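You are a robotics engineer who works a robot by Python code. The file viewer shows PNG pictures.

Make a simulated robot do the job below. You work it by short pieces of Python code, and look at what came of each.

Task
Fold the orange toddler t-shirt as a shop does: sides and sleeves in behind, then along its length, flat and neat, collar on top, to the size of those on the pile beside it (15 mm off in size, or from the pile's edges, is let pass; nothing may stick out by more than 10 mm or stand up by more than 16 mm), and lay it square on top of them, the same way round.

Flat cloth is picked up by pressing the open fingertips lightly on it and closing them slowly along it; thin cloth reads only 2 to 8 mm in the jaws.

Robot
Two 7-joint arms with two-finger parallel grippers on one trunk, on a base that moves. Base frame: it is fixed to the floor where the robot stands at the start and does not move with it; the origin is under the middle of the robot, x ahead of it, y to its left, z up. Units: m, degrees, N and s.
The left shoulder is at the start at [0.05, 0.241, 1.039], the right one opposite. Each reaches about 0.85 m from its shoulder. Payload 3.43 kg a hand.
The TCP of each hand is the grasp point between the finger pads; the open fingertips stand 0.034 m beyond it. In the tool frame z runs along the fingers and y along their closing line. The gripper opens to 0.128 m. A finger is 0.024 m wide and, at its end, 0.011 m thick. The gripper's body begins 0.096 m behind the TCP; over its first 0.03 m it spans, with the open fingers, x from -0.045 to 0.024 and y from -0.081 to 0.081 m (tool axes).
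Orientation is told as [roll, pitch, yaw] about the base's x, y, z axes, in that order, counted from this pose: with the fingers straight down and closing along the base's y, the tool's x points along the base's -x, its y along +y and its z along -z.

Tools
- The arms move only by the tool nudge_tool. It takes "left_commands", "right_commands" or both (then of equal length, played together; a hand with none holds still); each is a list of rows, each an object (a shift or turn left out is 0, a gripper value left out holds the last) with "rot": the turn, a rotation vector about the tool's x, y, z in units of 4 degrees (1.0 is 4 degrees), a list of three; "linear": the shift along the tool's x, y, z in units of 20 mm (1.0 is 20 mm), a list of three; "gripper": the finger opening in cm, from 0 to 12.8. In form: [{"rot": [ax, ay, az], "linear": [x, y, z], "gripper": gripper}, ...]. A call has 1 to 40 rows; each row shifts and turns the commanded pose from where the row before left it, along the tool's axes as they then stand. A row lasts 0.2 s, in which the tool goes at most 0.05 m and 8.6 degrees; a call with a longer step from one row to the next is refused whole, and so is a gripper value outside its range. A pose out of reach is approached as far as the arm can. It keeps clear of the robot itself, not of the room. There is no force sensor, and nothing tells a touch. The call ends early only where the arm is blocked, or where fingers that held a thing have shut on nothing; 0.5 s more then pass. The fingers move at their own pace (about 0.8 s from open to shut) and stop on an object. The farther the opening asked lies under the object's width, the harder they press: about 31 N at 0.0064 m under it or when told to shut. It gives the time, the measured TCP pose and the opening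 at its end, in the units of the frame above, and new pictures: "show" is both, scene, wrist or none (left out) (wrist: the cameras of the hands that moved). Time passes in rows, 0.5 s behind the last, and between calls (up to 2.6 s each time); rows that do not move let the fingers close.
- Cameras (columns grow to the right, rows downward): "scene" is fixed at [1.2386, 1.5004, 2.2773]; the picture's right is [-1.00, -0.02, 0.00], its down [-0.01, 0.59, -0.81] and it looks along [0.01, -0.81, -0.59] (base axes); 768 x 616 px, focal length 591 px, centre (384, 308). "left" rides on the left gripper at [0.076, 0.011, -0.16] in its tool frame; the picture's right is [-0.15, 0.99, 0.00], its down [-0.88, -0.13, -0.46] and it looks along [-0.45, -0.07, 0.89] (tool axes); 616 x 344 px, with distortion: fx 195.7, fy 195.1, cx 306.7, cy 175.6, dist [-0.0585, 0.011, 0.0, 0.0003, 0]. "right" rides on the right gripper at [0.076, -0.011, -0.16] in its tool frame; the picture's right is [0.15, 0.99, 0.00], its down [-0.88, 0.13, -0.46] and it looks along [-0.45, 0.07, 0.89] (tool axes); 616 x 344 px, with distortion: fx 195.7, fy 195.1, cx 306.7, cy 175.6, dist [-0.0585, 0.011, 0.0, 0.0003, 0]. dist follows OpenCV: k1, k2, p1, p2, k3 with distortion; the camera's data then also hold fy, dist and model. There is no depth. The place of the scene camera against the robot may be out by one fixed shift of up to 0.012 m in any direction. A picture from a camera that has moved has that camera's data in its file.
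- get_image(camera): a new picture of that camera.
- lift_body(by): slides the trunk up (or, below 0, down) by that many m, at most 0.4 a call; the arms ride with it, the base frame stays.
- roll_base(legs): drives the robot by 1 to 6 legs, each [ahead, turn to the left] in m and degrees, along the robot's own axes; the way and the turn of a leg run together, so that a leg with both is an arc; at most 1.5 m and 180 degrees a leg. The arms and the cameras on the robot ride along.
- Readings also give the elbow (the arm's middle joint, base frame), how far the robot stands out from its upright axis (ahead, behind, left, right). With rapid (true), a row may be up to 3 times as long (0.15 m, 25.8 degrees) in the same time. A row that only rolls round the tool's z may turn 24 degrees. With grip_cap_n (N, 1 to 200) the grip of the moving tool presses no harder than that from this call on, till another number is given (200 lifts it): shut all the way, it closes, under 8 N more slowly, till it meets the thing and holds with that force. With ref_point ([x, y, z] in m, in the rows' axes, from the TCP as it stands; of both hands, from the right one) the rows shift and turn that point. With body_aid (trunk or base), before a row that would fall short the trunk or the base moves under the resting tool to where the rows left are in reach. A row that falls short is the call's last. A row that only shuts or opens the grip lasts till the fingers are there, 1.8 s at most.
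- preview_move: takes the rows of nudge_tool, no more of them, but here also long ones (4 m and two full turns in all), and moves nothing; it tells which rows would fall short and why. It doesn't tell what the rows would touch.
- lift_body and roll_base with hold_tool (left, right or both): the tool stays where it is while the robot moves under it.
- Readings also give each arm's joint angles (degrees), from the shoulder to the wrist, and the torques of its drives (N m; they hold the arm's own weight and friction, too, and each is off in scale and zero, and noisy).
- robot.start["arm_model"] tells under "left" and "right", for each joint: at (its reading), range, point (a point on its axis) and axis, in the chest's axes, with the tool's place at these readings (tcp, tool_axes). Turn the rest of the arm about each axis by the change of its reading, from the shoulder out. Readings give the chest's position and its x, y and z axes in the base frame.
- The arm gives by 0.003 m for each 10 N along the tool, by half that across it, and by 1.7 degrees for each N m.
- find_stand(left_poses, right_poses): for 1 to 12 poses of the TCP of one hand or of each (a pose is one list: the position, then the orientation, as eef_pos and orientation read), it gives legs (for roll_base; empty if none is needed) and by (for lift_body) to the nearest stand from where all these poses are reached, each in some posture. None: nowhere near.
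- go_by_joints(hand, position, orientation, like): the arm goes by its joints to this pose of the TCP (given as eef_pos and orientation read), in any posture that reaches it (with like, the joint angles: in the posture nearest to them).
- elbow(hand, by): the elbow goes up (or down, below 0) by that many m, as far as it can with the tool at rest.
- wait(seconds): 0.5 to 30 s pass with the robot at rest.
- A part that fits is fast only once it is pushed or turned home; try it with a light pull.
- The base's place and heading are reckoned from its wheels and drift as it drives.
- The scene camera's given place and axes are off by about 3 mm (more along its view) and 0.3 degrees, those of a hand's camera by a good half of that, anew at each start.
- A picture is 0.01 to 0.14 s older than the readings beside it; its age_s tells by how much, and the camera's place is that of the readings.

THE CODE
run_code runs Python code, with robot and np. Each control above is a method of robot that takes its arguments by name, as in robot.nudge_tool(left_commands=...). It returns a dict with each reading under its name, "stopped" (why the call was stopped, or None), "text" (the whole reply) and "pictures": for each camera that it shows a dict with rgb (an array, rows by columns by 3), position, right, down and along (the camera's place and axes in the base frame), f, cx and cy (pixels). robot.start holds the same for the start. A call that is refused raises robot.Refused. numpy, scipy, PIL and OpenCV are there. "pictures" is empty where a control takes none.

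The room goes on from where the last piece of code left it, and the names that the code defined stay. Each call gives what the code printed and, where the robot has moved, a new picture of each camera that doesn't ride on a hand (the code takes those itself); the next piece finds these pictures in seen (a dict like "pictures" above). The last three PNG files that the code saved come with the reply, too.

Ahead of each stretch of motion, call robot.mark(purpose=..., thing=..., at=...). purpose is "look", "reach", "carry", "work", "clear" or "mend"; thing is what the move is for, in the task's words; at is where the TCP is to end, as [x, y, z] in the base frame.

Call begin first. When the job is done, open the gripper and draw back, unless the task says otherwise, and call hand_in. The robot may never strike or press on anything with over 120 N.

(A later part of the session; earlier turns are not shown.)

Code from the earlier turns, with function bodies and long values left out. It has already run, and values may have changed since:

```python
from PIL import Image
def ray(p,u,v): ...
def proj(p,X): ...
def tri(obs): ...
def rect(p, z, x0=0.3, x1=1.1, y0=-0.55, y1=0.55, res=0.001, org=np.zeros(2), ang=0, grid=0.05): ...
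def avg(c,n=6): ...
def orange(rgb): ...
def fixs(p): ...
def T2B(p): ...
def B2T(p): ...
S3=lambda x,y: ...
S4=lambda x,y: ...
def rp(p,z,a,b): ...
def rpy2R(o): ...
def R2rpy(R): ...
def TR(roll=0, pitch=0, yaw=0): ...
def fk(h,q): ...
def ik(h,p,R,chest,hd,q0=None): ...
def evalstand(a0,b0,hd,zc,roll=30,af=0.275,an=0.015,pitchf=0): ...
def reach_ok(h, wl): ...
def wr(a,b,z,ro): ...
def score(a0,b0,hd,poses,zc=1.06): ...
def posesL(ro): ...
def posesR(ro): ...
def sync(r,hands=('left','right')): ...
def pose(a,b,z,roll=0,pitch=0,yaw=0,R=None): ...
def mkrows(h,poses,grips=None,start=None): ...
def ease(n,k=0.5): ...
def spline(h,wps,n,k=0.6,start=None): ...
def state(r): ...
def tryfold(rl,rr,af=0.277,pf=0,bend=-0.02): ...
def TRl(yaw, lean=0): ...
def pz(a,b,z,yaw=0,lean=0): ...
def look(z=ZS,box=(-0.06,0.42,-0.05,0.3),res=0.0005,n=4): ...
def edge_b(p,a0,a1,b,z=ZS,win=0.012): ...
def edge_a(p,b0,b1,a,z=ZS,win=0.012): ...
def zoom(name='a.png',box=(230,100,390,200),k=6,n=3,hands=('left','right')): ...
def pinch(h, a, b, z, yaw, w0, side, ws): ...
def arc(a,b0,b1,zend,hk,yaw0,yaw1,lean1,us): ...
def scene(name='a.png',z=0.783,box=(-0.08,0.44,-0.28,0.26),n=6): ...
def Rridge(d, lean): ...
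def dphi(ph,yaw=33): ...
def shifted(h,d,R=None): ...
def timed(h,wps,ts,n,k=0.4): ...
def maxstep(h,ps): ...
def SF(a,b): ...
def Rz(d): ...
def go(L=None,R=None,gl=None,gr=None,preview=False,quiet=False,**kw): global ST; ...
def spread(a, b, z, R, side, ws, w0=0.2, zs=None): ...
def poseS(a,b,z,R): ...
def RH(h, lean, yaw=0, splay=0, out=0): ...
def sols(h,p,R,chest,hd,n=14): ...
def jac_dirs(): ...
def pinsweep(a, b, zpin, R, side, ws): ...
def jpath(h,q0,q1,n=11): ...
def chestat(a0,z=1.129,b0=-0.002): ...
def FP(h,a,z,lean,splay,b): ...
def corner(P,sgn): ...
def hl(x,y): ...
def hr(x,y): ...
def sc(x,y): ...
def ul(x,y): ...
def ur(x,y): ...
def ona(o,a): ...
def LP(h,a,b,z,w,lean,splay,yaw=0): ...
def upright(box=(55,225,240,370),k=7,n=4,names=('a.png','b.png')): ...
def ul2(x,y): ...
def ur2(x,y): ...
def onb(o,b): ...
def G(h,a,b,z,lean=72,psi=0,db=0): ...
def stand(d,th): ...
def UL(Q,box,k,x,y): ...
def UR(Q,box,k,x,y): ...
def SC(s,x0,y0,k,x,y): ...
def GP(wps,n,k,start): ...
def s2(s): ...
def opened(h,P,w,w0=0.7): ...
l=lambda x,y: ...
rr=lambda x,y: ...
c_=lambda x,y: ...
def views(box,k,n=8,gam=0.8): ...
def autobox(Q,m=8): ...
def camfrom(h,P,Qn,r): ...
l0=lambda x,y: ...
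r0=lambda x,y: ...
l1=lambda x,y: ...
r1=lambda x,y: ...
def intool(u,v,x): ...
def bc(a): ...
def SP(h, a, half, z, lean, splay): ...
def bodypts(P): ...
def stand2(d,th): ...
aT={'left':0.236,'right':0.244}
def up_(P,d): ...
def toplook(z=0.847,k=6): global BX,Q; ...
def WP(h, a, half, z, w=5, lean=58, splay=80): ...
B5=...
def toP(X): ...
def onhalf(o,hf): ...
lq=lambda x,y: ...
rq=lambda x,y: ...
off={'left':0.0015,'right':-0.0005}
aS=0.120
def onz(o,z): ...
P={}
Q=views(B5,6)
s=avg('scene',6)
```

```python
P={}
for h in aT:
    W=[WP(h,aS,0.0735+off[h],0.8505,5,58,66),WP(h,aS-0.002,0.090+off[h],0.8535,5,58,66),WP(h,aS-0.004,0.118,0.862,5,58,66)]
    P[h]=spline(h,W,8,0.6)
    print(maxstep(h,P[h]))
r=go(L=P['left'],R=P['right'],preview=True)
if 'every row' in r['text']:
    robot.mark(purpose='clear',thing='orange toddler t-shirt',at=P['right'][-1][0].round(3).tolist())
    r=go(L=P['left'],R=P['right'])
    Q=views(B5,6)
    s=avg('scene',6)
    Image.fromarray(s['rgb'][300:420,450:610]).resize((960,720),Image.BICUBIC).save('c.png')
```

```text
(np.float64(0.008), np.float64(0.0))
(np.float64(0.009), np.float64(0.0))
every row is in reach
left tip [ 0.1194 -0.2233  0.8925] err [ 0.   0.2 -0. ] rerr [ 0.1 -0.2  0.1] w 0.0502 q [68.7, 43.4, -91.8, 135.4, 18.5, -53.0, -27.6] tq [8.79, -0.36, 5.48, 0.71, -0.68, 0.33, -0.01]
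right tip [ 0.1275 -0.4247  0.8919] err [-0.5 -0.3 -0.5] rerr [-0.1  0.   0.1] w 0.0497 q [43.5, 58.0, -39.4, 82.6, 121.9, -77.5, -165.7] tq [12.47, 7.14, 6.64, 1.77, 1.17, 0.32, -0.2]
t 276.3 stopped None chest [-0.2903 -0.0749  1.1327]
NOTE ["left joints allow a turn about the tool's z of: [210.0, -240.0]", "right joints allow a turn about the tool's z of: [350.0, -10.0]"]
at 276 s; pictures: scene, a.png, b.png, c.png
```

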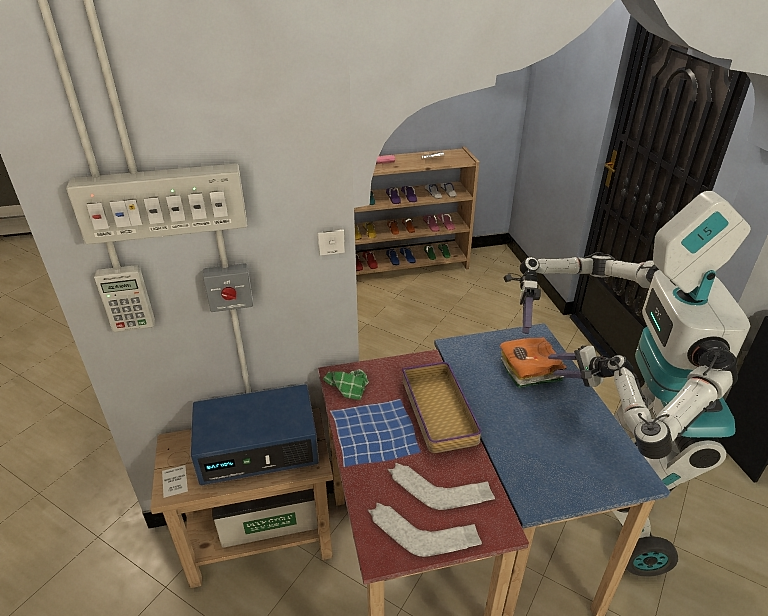

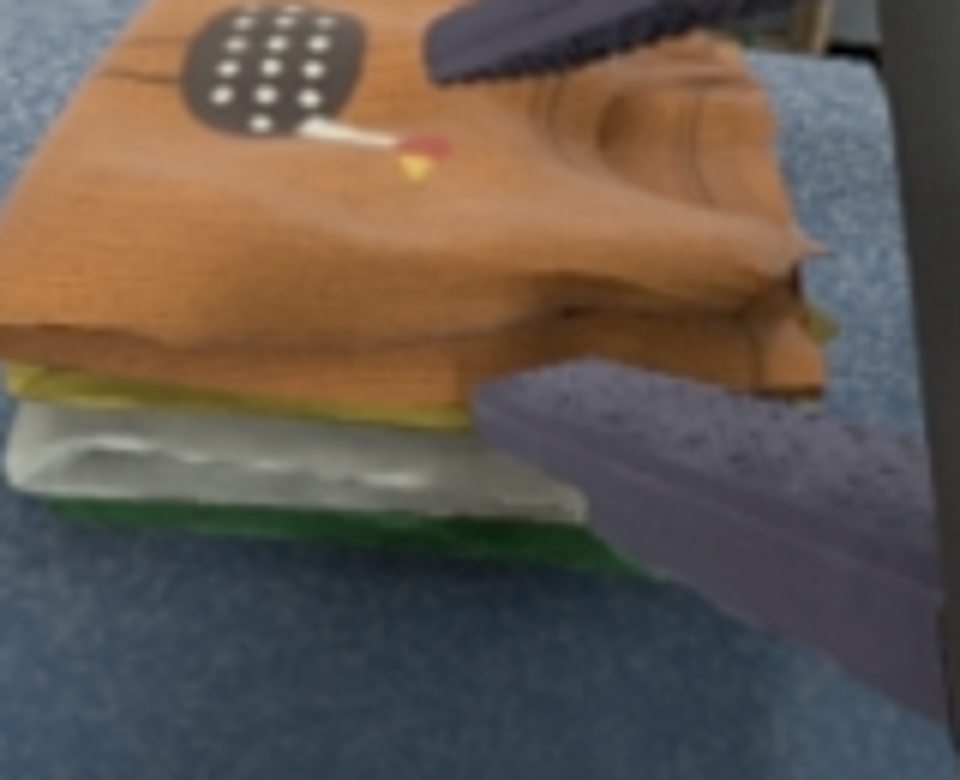

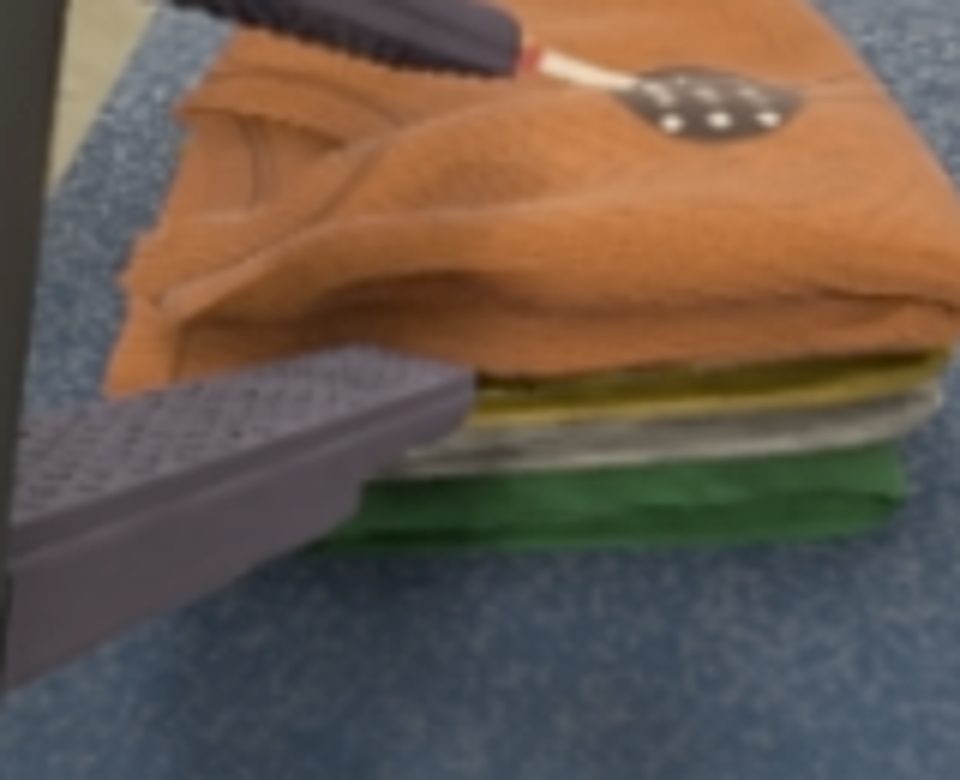

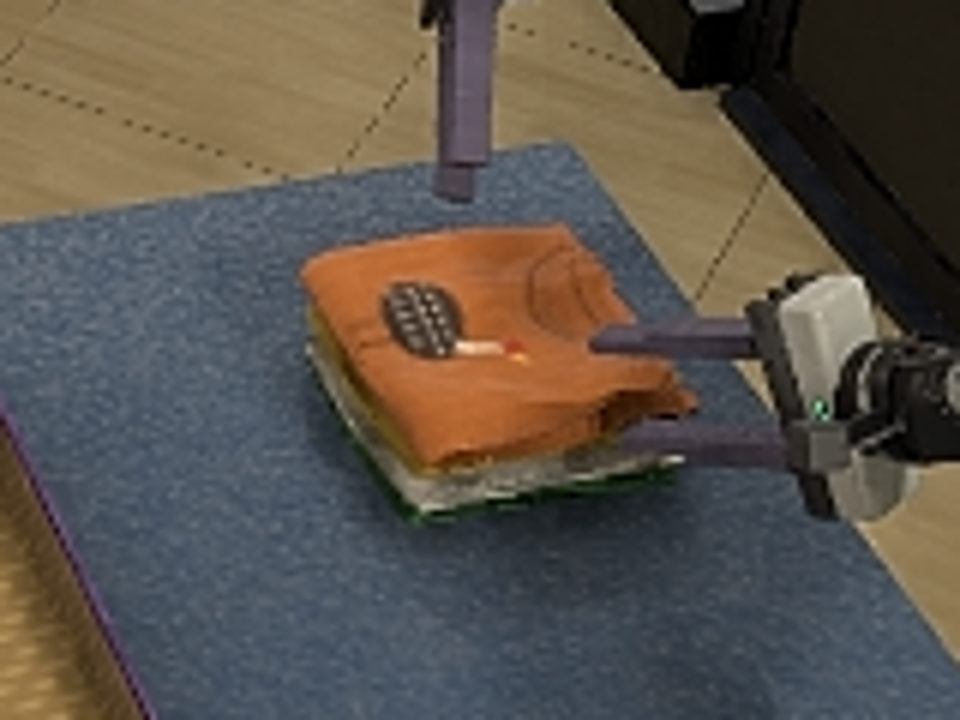

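```python
for nm,U,pts in (('L',UL,[(20,362),(130,370),(230,385),(330,400),(450,406),(740,390),(820,392)]),('R',UR,[(108,397),(480,377),(560,374),(650,366),(760,354),(860,350),(940,343)])):
    h='left' if nm=='L' else 'right'
    print(nm,toP(Q[h]['position']).round(3))
    for x,y in pts:
        o=U(Q,B5[h],6,x,y);print('  nose',[onz(o,z)[:2] for z in (0.840,0.8445,0.848)])
for nm,U,pts in (('L',UL,[(20,398),(200,409),(330,419),(450,428)]),('R',UR,[(500,420),(650,410),(800,399),(900,388)])):
    h='left' if nm=='L' else 'right'
    for x,y in pts:
        o=U(Q,B5[h],6,x,y);print(nm,'  yellow',[onz(o,z)[:2] for z in (0.820,0.826,0.832)])
QS=Q
```

```text
L [0.128 0.275 1.006]
  nose [array([0.2244, 0.0836]), array([0.2218, 0.0888]), array([0.2197, 0.0929])]
  nose [array([0.202 , 0.0838]), array([0.2  , 0.089]), array([0.1984, 0.0931])]
  nose [array([0.181 , 0.0864]), array([0.1795, 0.0915]), array([0.1784, 0.0955])]
  nose [array([0.1601, 0.0891]), array([0.1592, 0.0941]), array([0.1585, 0.0981])]
  nose [array([0.1355, 0.0886]), array([0.1353, 0.0937]), array([0.1351, 0.0976])]
  nose [array([0.0723, 0.0777]), array([0.0738, 0.0831]), array([0.075 , 0.0872])]
  nose [array([0.0538, 0.0767]), array([0.0558, 0.0821]), array([0.0573, 0.0863])]
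R [ 0.129 -0.276  1.003]
  nose [array([ 0.0477, -0.0818]), array([ 0.05  , -0.0871]), array([ 0.0517, -0.0913])]
  nose [array([ 0.1297, -0.0826]), array([ 0.1297, -0.088 ]), array([ 0.1297, -0.0921])]
  nose [array([ 0.1465, -0.0833]), array([ 0.146 , -0.0886]), array([ 0.1457, -0.0928])]
  nose [array([ 0.1653, -0.0826]), array([ 0.1643, -0.0879]), array([ 0.1635, -0.0921])]
  nose [array([ 0.1883, -0.0811]), array([ 0.1867, -0.0865]), array([ 0.1854, -0.0907])]
  nose [array([ 0.2085, -0.082 ]), array([ 0.2063, -0.0873]), array([ 0.2046, -0.0915])]
  nose [array([ 0.2248, -0.0815]), array([ 0.2222, -0.0869]), array([ 0.2201, -0.091 ])]
L   yellow [array([0.2316, 0.0726]), array([0.2283, 0.0792]), array([0.2249, 0.0857])]
L   yellow [array([0.1921, 0.0723]), array([0.19  , 0.0789]), array([0.1879, 0.0855])]
L   yellow [array([0.163 , 0.0729]), array([0.1619, 0.0795]), array([0.1607, 0.086 ])]
L   yellow [array([0.1359, 0.0735]), array([0.1356, 0.0801]), array([0.1353, 0.0866])]
R   yellow [array([ 0.1336, -0.0743]), array([ 0.1334, -0.081 ]), array([ 0.1333, -0.0876])]
R   yellow [array([ 0.1672, -0.074 ]), array([ 0.1659, -0.0807]), array([ 0.1647, -0.0873])]
R   yellow [array([ 0.2003, -0.0736]), array([ 0.198 , -0.0802]), array([ 0.1956, -0.0868])]
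R   yellow [array([ 0.2226, -0.0721]), array([ 0.2195, -0.0788]), array([ 0.2165, -0.0855])]
at 276 s; pictures: none, as the robot has not moved
```

```python
B6={'left':(60,210,245,365),'right':(60,210,250,370)}
Q=views(B6,7,n=10)
s=avg('scene',12)
Image.fromarray(s['rgb'][328:392,490:570]).resize((960,768),Image.BICUBIC).save('c.png')
```

```text
at 276 s; pictures: a.png, b.png, c.png
```

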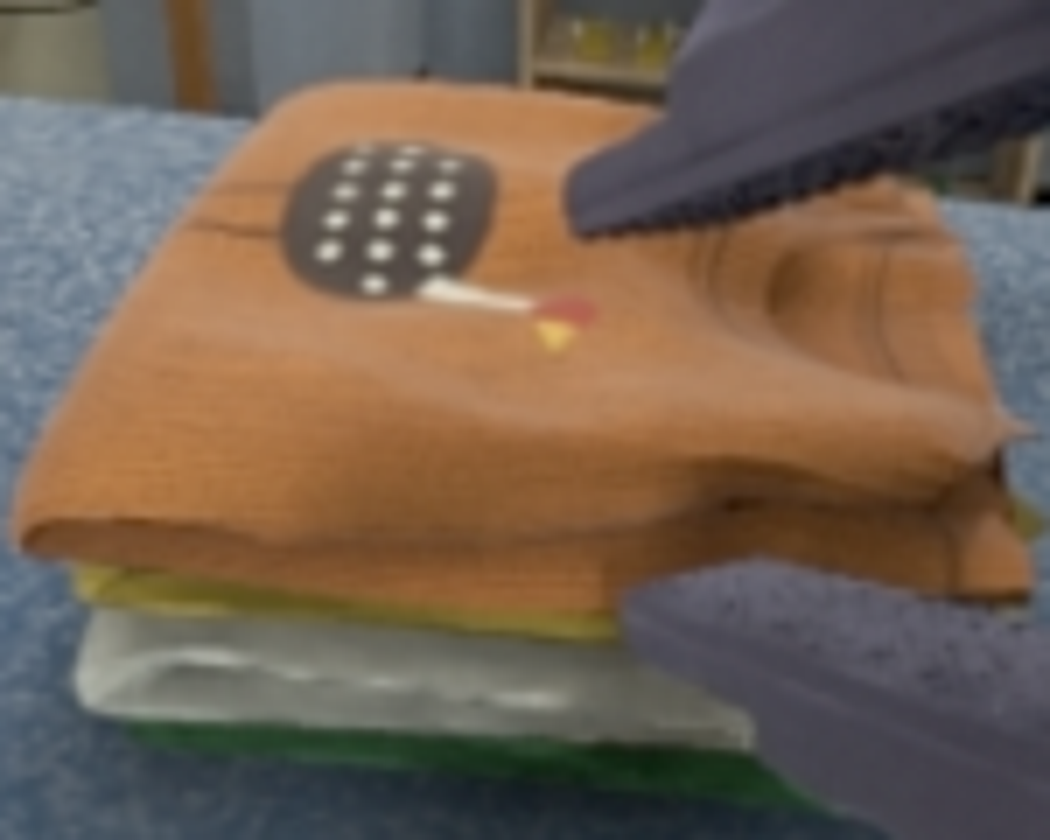

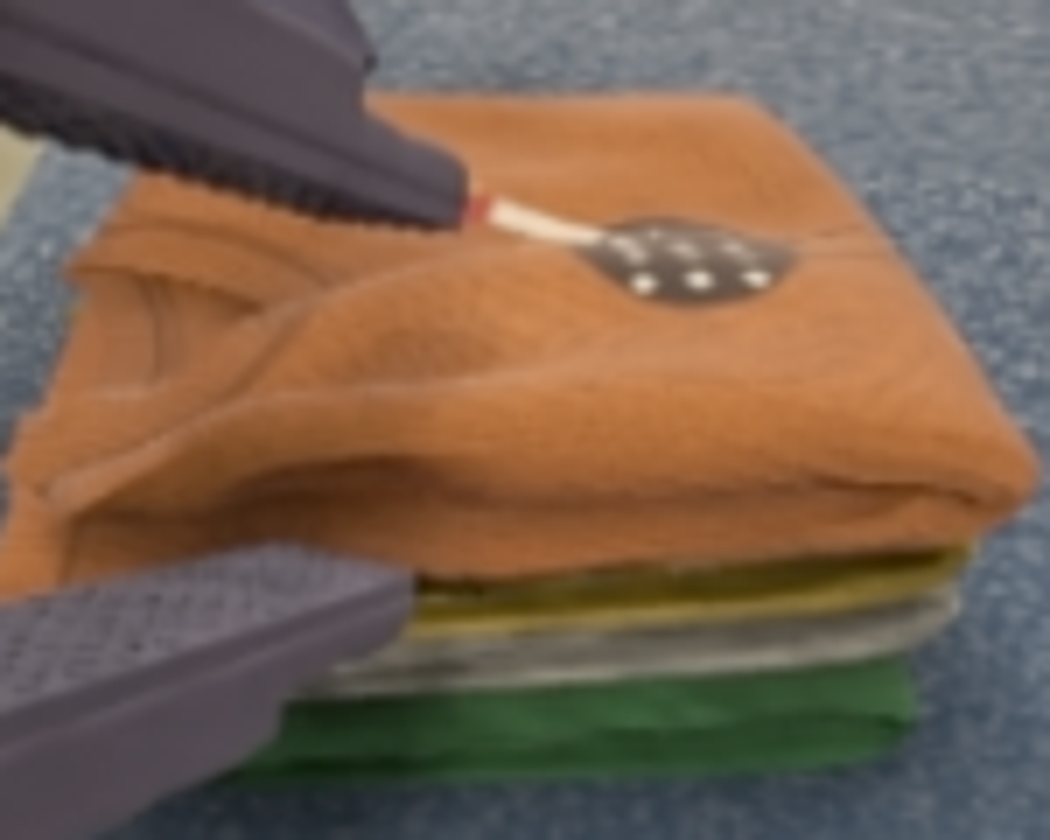

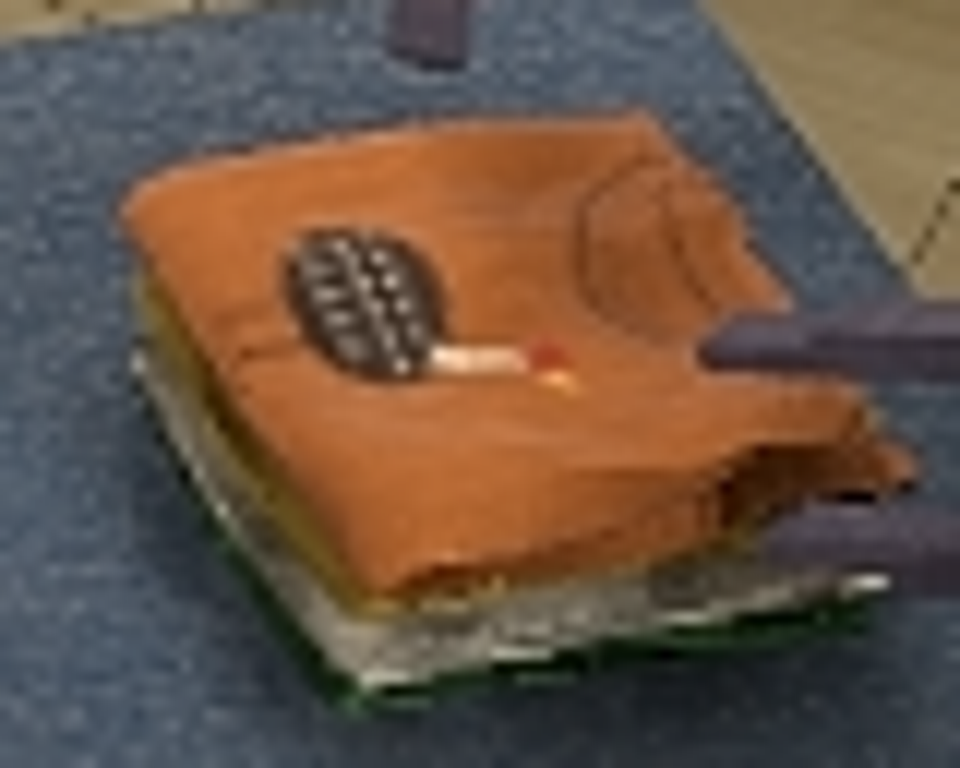

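```python
l=lambda x,y:UL(Q,B6['left'],7,x,y); rr=lambda x,y:UR(Q,B6['right'],7,x,y)
def T(*o):
    X,e=tri(list(o));return toP(X).round(4),e
print('neck base',T(l(425,290),rr(600,238)))
print('neck top',T(l(533,306),rr(492,210)))
for a_,b_ in (((363,151),(756,278)),((411,151),(699,280)),((457,153),(643,284)),((354,166),(745,253)),((403,165),(688,254)),((450,165),(634,255))):
    print('dot',T(l(*a_),rr(*b_)))
print('collar tip L',T(l(1030,432),rr(68,270)))
print('collar front',T(l(768,300),rr(262,312)))
sc=fixs(s)
print('left ridge from right cam',[[onhalf(rr(x,y),hf) for hf in(0.05,0.065,0.08)] for x,y in((380,96),(500,98),(600,95),(700,95))])
print('right ridge from left cam',[[onhalf(l(x,y),hf) for hf in(-0.05,-0.065,-0.08)] for x,y in((350,84),(450,85),(550,93),(650,106))])
print('right ridge crest from right cam',[[onhalf(rr(x,y),hf) for hf in(-0.05,-0.06,-0.07)] for x,y in((250,400),(350,392),(450,380),(600,355))])
print('left crest from left cam',[[onhalf(l(x,y),hf) for hf in(0.05,0.06,0.07)] for x,y in((500,415),(650,385),(800,395),(950,425))])
```

```text
neck base (array([0.1779, 0.0105, 0.8593]), [0.0011, 0.0011])
neck top (array([0.154 , 0.0209, 0.8636]), [0.0006, 0.0006])
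dot (array([ 0.2005, -0.0346,  0.8706]), [0.0011, 0.0011])
dot (array([ 0.1893, -0.0352,  0.8715]), [0.001, 0.001])
dot (array([ 0.1785, -0.0358,  0.8718]), [0.001, 0.001])
dot (array([ 0.2006, -0.0248,  0.871 ]), [0.0008, 0.0008])
dot (array([ 0.1893, -0.0253,  0.8721]), [0.001, 0.001])
dot (array([ 0.1785, -0.0257,  0.8731]), [0.001, 0.001])
collar tip L (array([0.0468, 0.0346, 0.851 ]), [0.0005, 0.0005])
collar front (array([ 0.1013, -0.006 ,  0.8559]), [0.0021, 0.0021])
left ridge from right cam [[array([0.1294, 0.05  , 0.8834]), array([0.1295, 0.065 , 0.8779]), array([0.1295, 0.08  , 0.8724])], [array([0.1588, 0.05  , 0.8798]), array([0.1602, 0.065 , 0.8742]), array([0.1615, 0.08  , 0.8685])], [array([0.1831, 0.05  , 0.8781]), array([0.1856, 0.065 , 0.8724]), array([0.1881, 0.08  , 0.8666])], [array([0.2074, 0.05  , 0.8757]), array([0.211 , 0.065 , 0.8698]), array([0.2146, 0.08  , 0.864 ])]]
right ridge from left cam [[array([ 0.2075, -0.05  ,  0.8816]), array([ 0.2112, -0.065 ,  0.8759]), array([ 0.2149, -0.08  ,  0.8702])], [array([ 0.1834, -0.05  ,  0.8837]), array([ 0.186 , -0.065 ,  0.8781]), array([ 0.1885, -0.08  ,  0.8725])], [array([ 0.1591, -0.05  ,  0.8841]), array([ 0.1606, -0.065 ,  0.8785]), array([ 0.162 , -0.08  ,  0.8729])], [array([ 0.1346, -0.05  ,  0.8833]), array([ 0.1349, -0.065 ,  0.8776]), array([ 0.1352, -0.08  ,  0.872 ])]]
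right ridge crest from right cam [[array([ 0.0994, -0.05  ,  0.8608]), array([ 0.1007, -0.06  ,  0.8671]), array([ 0.102 , -0.07  ,  0.8734])], [array([ 0.119 , -0.05  ,  0.8609]), array([ 0.1195, -0.06  ,  0.8672]), array([ 0.1199, -0.07  ,  0.8734])], [array([ 0.1385, -0.05  ,  0.8618]), array([ 0.1381, -0.06  ,  0.8681]), array([ 0.1376, -0.07  ,  0.8743])], [array([ 0.167 , -0.05  ,  0.8648]), array([ 0.1653, -0.06  ,  0.8709]), array([ 0.1636, -0.07  ,  0.877 ])]]
left crest from left cam [[array([0.1575, 0.05  , 0.8552]), array([0.1562, 0.06  , 0.8619]), array([0.1548, 0.07  , 0.8686])], [array([0.1289, 0.05  , 0.8647]), array([0.1288, 0.06  , 0.871 ]), array([0.1288, 0.07  , 0.8772])], [array([0.0997, 0.05  , 0.8651]), array([0.1009, 0.06  , 0.8713]), array([0.1022, 0.07  , 0.8776])], [array([0.0689, 0.05  , 0.8608]), array([0.0715, 0.06  , 0.8672]), array([0.0741, 0.07  , 0.8737])]]
at 276 s; pictures: none, as the robot has not moved
```

```python
aS=0.160
P={}
st={'left':(0.106,0.096,0.086,0.071),'right':(0.103,0.093,0.085,0.079)}
for h in aT:
    q=st[h]
    W=[WP(h,aS-0.004,q[0],0.8525,5,58,64),WP(h,aS,q[1],0.8488,5,58,64),WP(h,aS,q[2],0.8466,5,58,64),WP(h,aS,q[3],0.8459,5,58,64)]
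    P[h]=spline(h,W[:1],4,0.7)+spline(h,W[1:],8,0.3,start=W[0])
    print(maxstep(h,P[h]))
r=go(L=P['left'],R=P['right'],preview=True)
if 'every row' in r['text']:
    robot.mark(purpose='work',thing='orange toddler t-shirt: tuck the lower side edges in',at=P['right'][-1][0].round(3).tolist())
    r=go(L=P['left'],R=P['right'])
    Q=views(B5,6)
    s=avg('scene',6)
    Image.fromarray(s['rgb'][300:420,450:610]).resize((960,720),Image.BICUBIC).save('c.png')
```

```text
(np.float64(0.014), np.float64(0.6))
(np.float64(0.014), np.float64(0.6))
every row is in reach
left tip [ 0.1656 -0.2683  0.8771] err [-0.2 -0.1  0.8] rerr [ 0.2 -0.1 -0.2] w 0.0502 q [69.3, 35.0, -90.9, 121.8, 20.9, -49.6, -29.2] tq [10.14, -0.53, 6.14, 0.69, -0.63, 0.37, 0.0]
right tip [ 0.1709 -0.3838  0.8761] err [ 0.1 -0.  -0.2] rerr [-0.1  0.1  0.2] w 0.0494 q [46.8, 50.7, -43.6, 81.1, 116.6, -71.8, -161.1] tq [12.83, 5.56, 5.99, 2.94, 1.05, 0.55, -0.17]
t 279.0 stopped None chest [-0.2903 -0.0749  1.1317]
NOTE ["left joints allow a turn about the tool's z of: [220.0, -220.0]", "right joints allow a turn about the tool's z of: [350.0, -10.0]"]
at 279 s; pictures: scene, a.png, b.png, c.png
```

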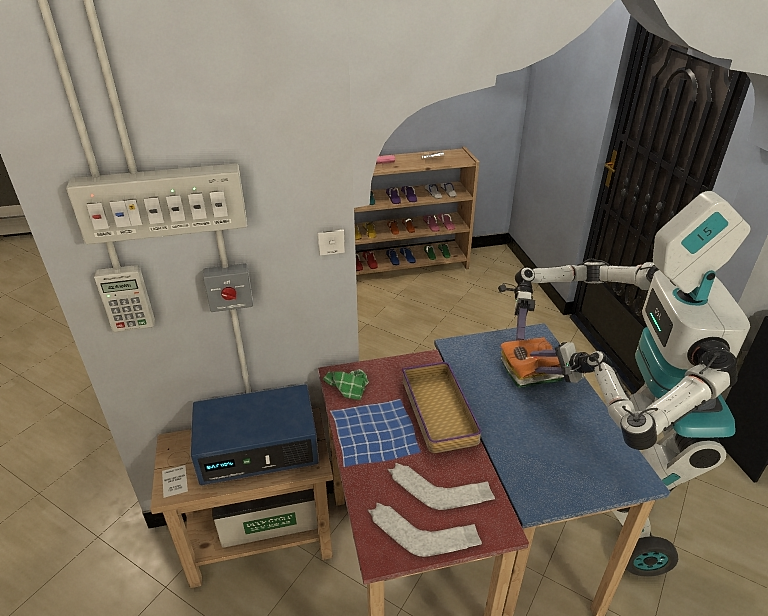

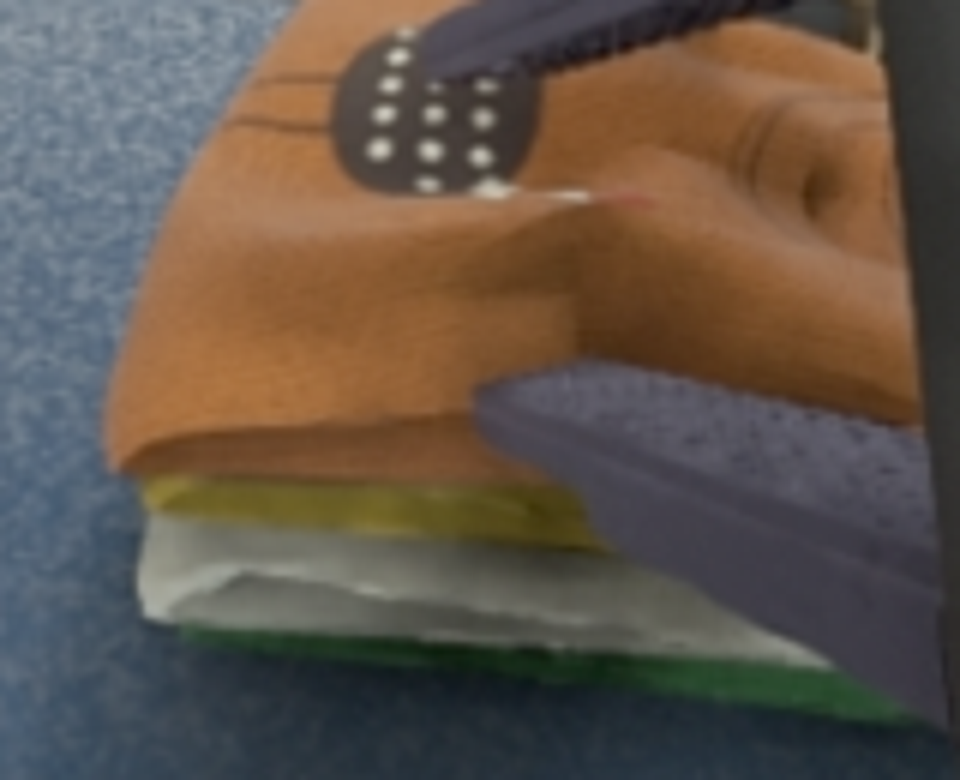

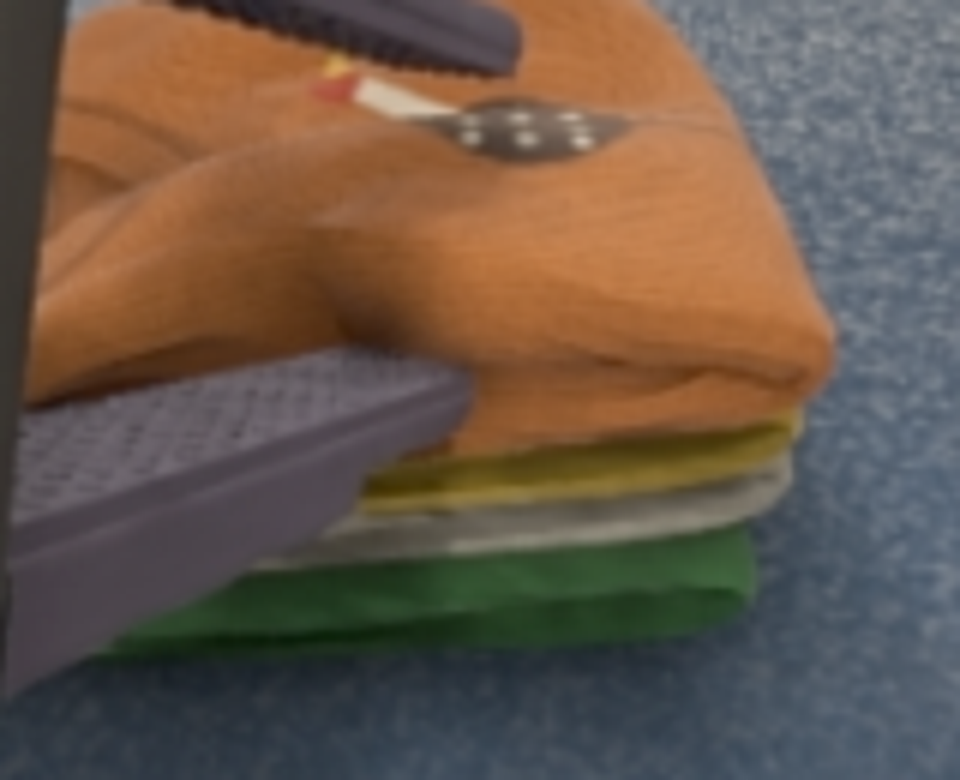

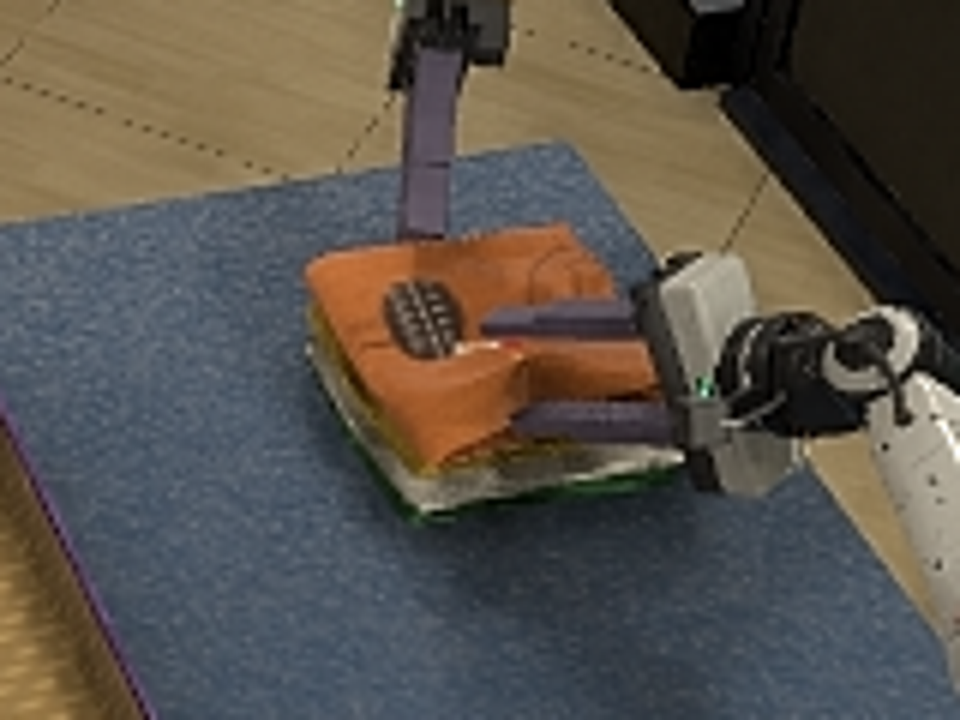

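```python
P={}
for h in aT:
    q=st[h][3]
    W=[WP(h,aS,q+0.001,0.8497,5,58,64),WP(h,aS-0.001,0.090,0.8535,5,58,64),WP(h,aS-0.006,0.116,0.868,5,58,64)]
    P[h]=spline(h,W,8,0.7)
    print(maxstep(h,P[h]))
r=go(L=P['left'],R=P['right'],preview=True)
if 'every row' in r['text']:
    robot.mark(purpose='clear',thing='orange toddler t-shirt',at=P['right'][-1][0].round(3).tolist())
    r=go(L=P['left'],R=P['right'])
    B6={'left':(60,210,232,352),'right':(60,210,263,383)}
    Q=views(B6,7,n=10)
    s=avg('scene',10)
    Image.fromarray(s['rgb'][328:392,490:570]).resize((960,768),Image.BICUBIC).save('c.png')
```

```text
(np.float64(0.009), np.float64(0.0))
(np.float64(0.008), np.float64(0.0))
every row is in reach
left tip [ 0.1577 -0.2228  0.8992] err [-0.1  0.7  0.8] rerr [ 0.2 -0.1 -0.2] w 0.0502 q [71.2, 44.4, -90.1, 130.5, 24.1, -49.3, -30.4] tq [9.32, 0.52, 6.0, 0.79, -0.53, 0.48, -0.06]
right tip [ 0.1663 -0.4215  0.8988] err [-0.1 -0.5  0.3] rerr [0.  0.1 0.2] w 0.0497 q [49.2, 52.3, -41.3, 76.6, 118.5, -77.9, -163.1] tq [13.37, 5.22, 5.87, 2.33, 1.12, 0.46, -0.17]
t 281.1 stopped None chest [-0.2902 -0.0749  1.1317]
NOTE ["left joints allow a turn about the tool's z of: [210.0, -260.0]", "right joints allow a turn about the tool's z of: [350.0, -10.0]"]
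at 281 s; pictures: scene, a.png, b.png, c.png
```

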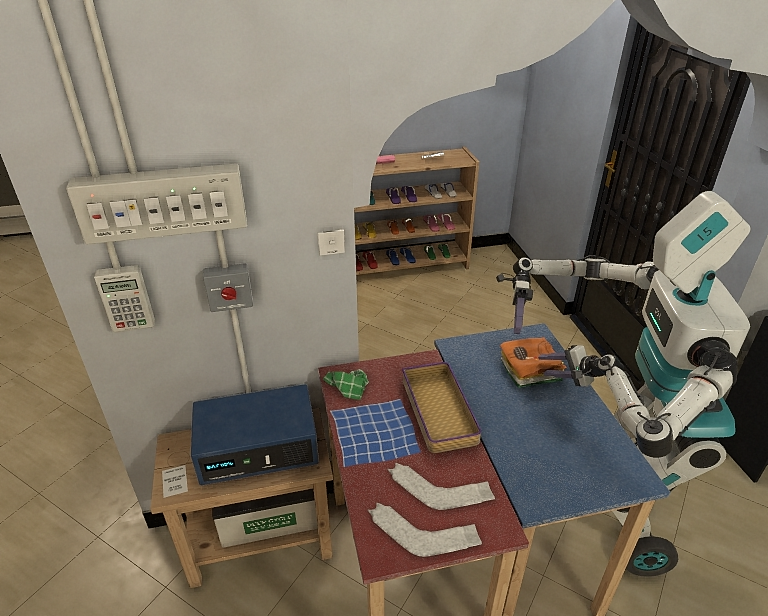

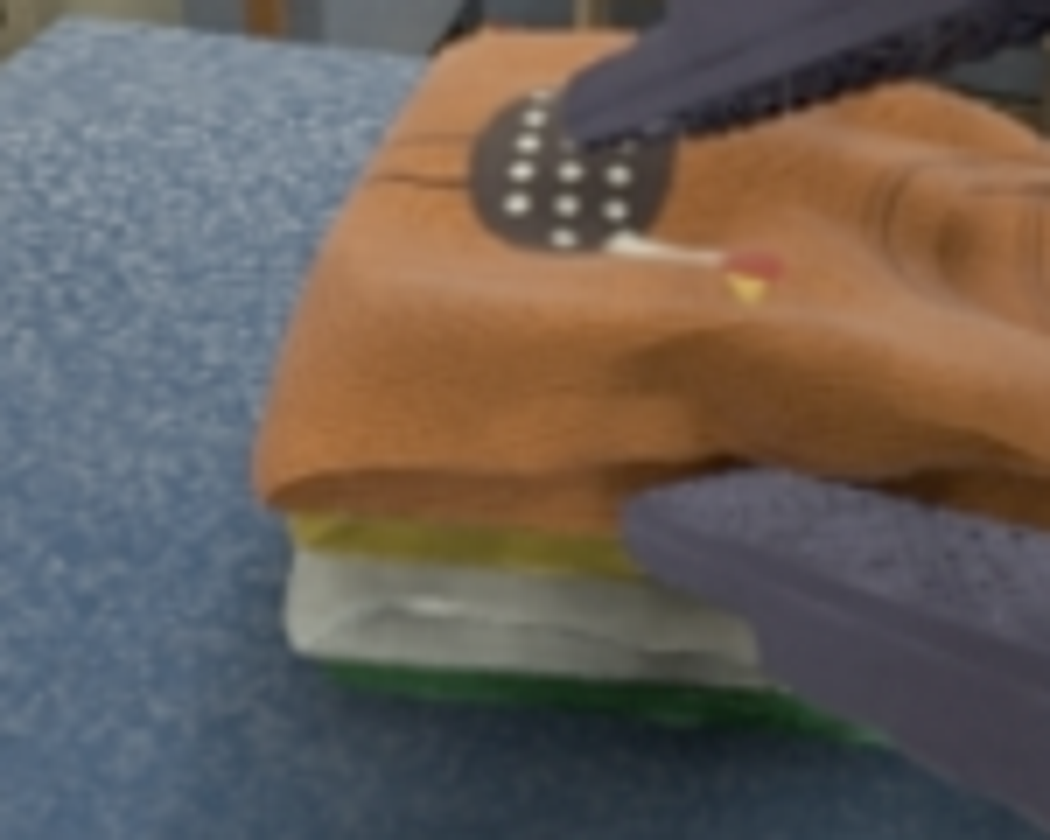

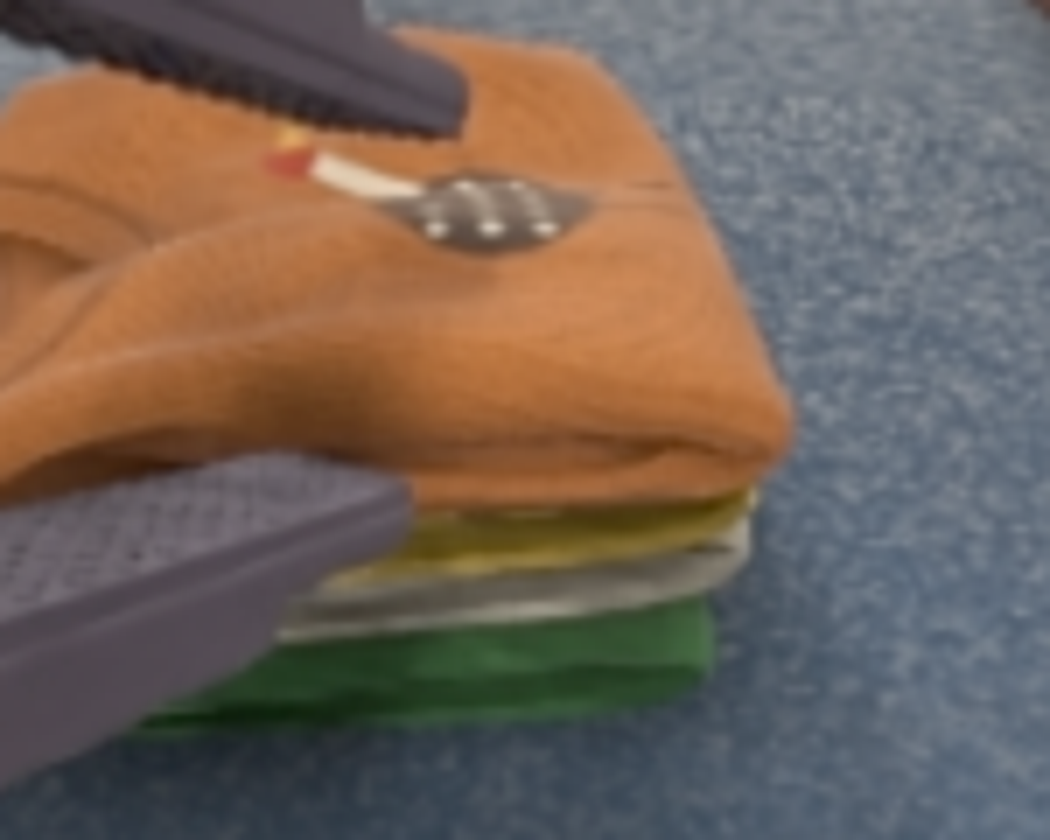

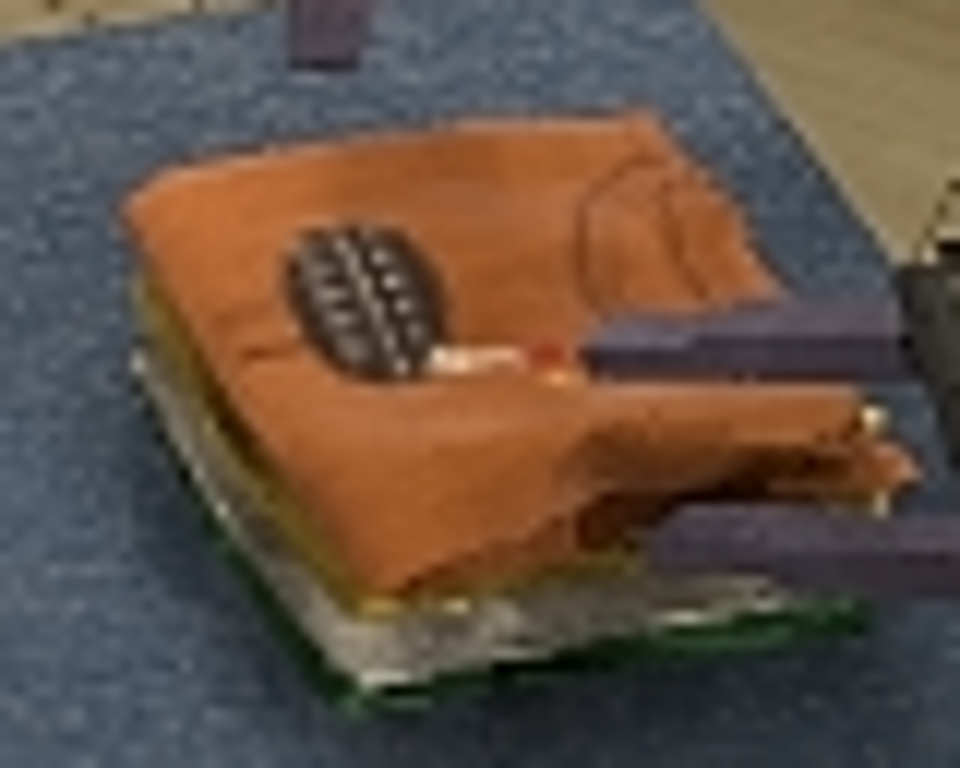

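```python
l=lambda x,y:UL(Q,B6['left'],7,x,y); rr=lambda x,y:UR(Q,B6['right'],7,x,y)
print('L nose',[onz(l(x,y),0.8445)[:2] for x,y in((290,512),(400,518),(500,525),(610,538))])
print('R nose',[onz(rr(x,y),0.8445)[:2] for x,y in((420,513),(520,510),(620,505),(720,490))])
print('L yellow',[onz(l(x,y),0.832)[:2] for x,y in((310,546),(450,560),(600,574))])
print('R yellow',[onz(rr(x,y),0.832)[:2] for x,y in((420,573),(560,560),(700,537))])
print('left ridge from right cam',[[onhalf(rr(x,y),hf) for hf in(0.05,0.065)] for x,y in((20,95),(100,70),(420,28),(500,36),(580,52))])
print('left crest from left cam',[[onhalf(l(x,y),hf) for hf in(0.05,0.06,0.07)] for x,y in((450,295),(620,310),(760,305),(900,320),(1030,345))])
print('right ridge from left cam',[[onhalf(l(x,y),hf) for hf in(-0.05,-0.065)] for x,y in((490,30),(620,33),(920,84),(1000,112))])
print('right crest from right cam',[[onhalf(rr(x,y),hf) for hf in(-0.06,-0.07)] for x,y in((30,385),(150,350),(300,322),(450,300))])
print('neck base',T(l(612,243),rr(420,193)),'neck top',T(l(723,259),rr(316,163)),'head',T(l(753,266),rr(290,163)),'beak',T(l(748,288),rr(290,138)))
```

```text
L nose [array([0.2276, 0.0896]), array([0.2086, 0.0887]), array([0.191 , 0.0883]), array([0.1713, 0.0894])]
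R nose [array([ 0.1687, -0.0851]), array([ 0.1865, -0.0866]), array([ 0.204 , -0.0876]), array([ 0.222, -0.086])]
L yellow [array([0.2265, 0.0845]), array([0.2007, 0.0851]), array([0.1729, 0.0856])]
R yellow [array([ 0.1678, -0.0874]), array([ 0.1935, -0.087 ]), array([ 0.2196, -0.0841])]
left ridge from right cam [[array([0.0795, 0.05  , 0.8782]), array([0.0757, 0.065 , 0.8721])], [array([0.1014, 0.05  , 0.8824]), array([0.0985, 0.065 , 0.8765])], [array([0.1827, 0.05  , 0.8838]), array([0.1837, 0.065 , 0.878 ])], [array([0.2024, 0.05  , 0.8793]), array([0.2042, 0.065 , 0.8733])], [array([0.2222, 0.05  , 0.8728]), array([0.225 , 0.065 , 0.8665])]]
left crest from left cam [[array([0.2069, 0.05  , 0.8673]), array([0.2049, 0.06  , 0.8738]), array([0.2028, 0.07  , 0.8802])], [array([0.1742, 0.05  , 0.8675]), array([0.1737, 0.06  , 0.874 ]), array([0.1731, 0.07  , 0.8804])], [array([0.1474, 0.05  , 0.8716]), array([0.148 , 0.06  , 0.8779]), array([0.1486, 0.07  , 0.8842])], [array([0.1198, 0.05  , 0.8712]), array([0.1216, 0.06  , 0.8775]), array([0.1235, 0.07  , 0.8838])], [array([0.0931, 0.05  , 0.8682]), array([0.0961, 0.06  , 0.8747]), array([0.0991, 0.07  , 0.8811])]]
right ridge from left cam [[array([ 0.2166, -0.05  ,  0.8815]), array([ 0.2192, -0.065 ,  0.8754])], [array([ 0.1845, -0.05  ,  0.8843]), array([ 0.1856, -0.065 ,  0.8784])], [array([ 0.1079, -0.05  ,  0.8795]), array([ 0.1054, -0.065 ,  0.8734])], [array([ 0.0859, -0.05  ,  0.8743]), array([ 0.0824, -0.065 ,  0.8679])]]
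right crest from right cam [[array([ 0.0965, -0.06  ,  0.8631]), array([ 0.0996, -0.07  ,  0.87  ])], [array([ 0.1211, -0.06  ,  0.8686]), array([ 0.123 , -0.07  ,  0.8751])], [array([ 0.1501, -0.06  ,  0.8716]), array([ 0.1506, -0.07  ,  0.878 ])], [array([ 0.1781, -0.06  ,  0.8732]), array([ 0.1774, -0.07  ,  0.8796])]]
neck base (array([0.1785, 0.0101, 0.859 ]), [0.0008, 0.0008]) neck top (array([0.1544, 0.0209, 0.8641]), [0.0003, 0.0003]) head (array([0.148 , 0.0226, 0.864 ]), [0.0002, 0.0002]) beak (array([0.1487, 0.0337, 0.8653]), [0.0007, 0.0007])
at 281 s; pictures: none, as the robot has not moved
```

```python
P={}
hp={'left':(0.050,0.056),'right':(0.054,0.059)}
for h in aT:
    W=[WP(h,0.151,0.090,0.890,5,60,62),WP(h,0.148,hp[h][0]+0.004,0.889,5,62,60),WP(h,0.148,hp[h][0]+0.001,0.876,5,62,60),WP(h,0.148,hp[h][1],0.8580,5,62,60)]
    P[h]=spline(h,W,12,0.7)
    print(maxstep(h,P[h]))
r=go(L=P['left'],R=P['right'],preview=True)
if 'every row' in r['text']:
    robot.mark(purpose='work',thing='orange toddler t-shirt: pat the top flat',at=P['right'][-1][0].round(3).tolist())
    r=go(L=P['left'],R=P['right'])
    B7={'left':(55,225,215,350),'right':(55,225,265,400)}
    Q=views(B7,6,n=8)
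    s=avg('scene',8)
    Image.fromarray(s['rgb'][328:392,490:570]).resize((960,768),Image.BICUBIC).save('c.png')
```

```text
(np.float64(0.012), np.float64(0.9))
(np.float64(0.012), np.float64(0.9))
every row is in reach
left tip [ 0.1542 -0.2807  0.8901] err [-0.4  0.4  0.4] rerr [0.1 0.  0.1] w 0.0502 q [65.9, 31.0, -90.2, 124.1, 10.6, -57.5, -21.6] tq [9.17, -0.34, 5.76, 0.86, -0.75, 0.3, -0.01]
right tip [ 0.1579 -0.3668  0.8896] err [-0.2 -0.1 -0.2] rerr [0.3 0.2 0.2] w 0.0494 q [39.8, 55.0, -40.2, 90.7, 119.3, -63.7, -157.8] tq [12.37, 6.2, 6.12, 2.53, 0.89, 0.55, -0.1]
t 283.8 stopped None chest [-0.2903 -0.0748  1.1325]
NOTE ["left joints allow a turn about the tool's z of: [230.0, -180.0]", "right joints allow a turn about the tool's z of: [350.0, -20.0]"]
at 284 s; pictures: scene, a.png, b.png, c.png
```

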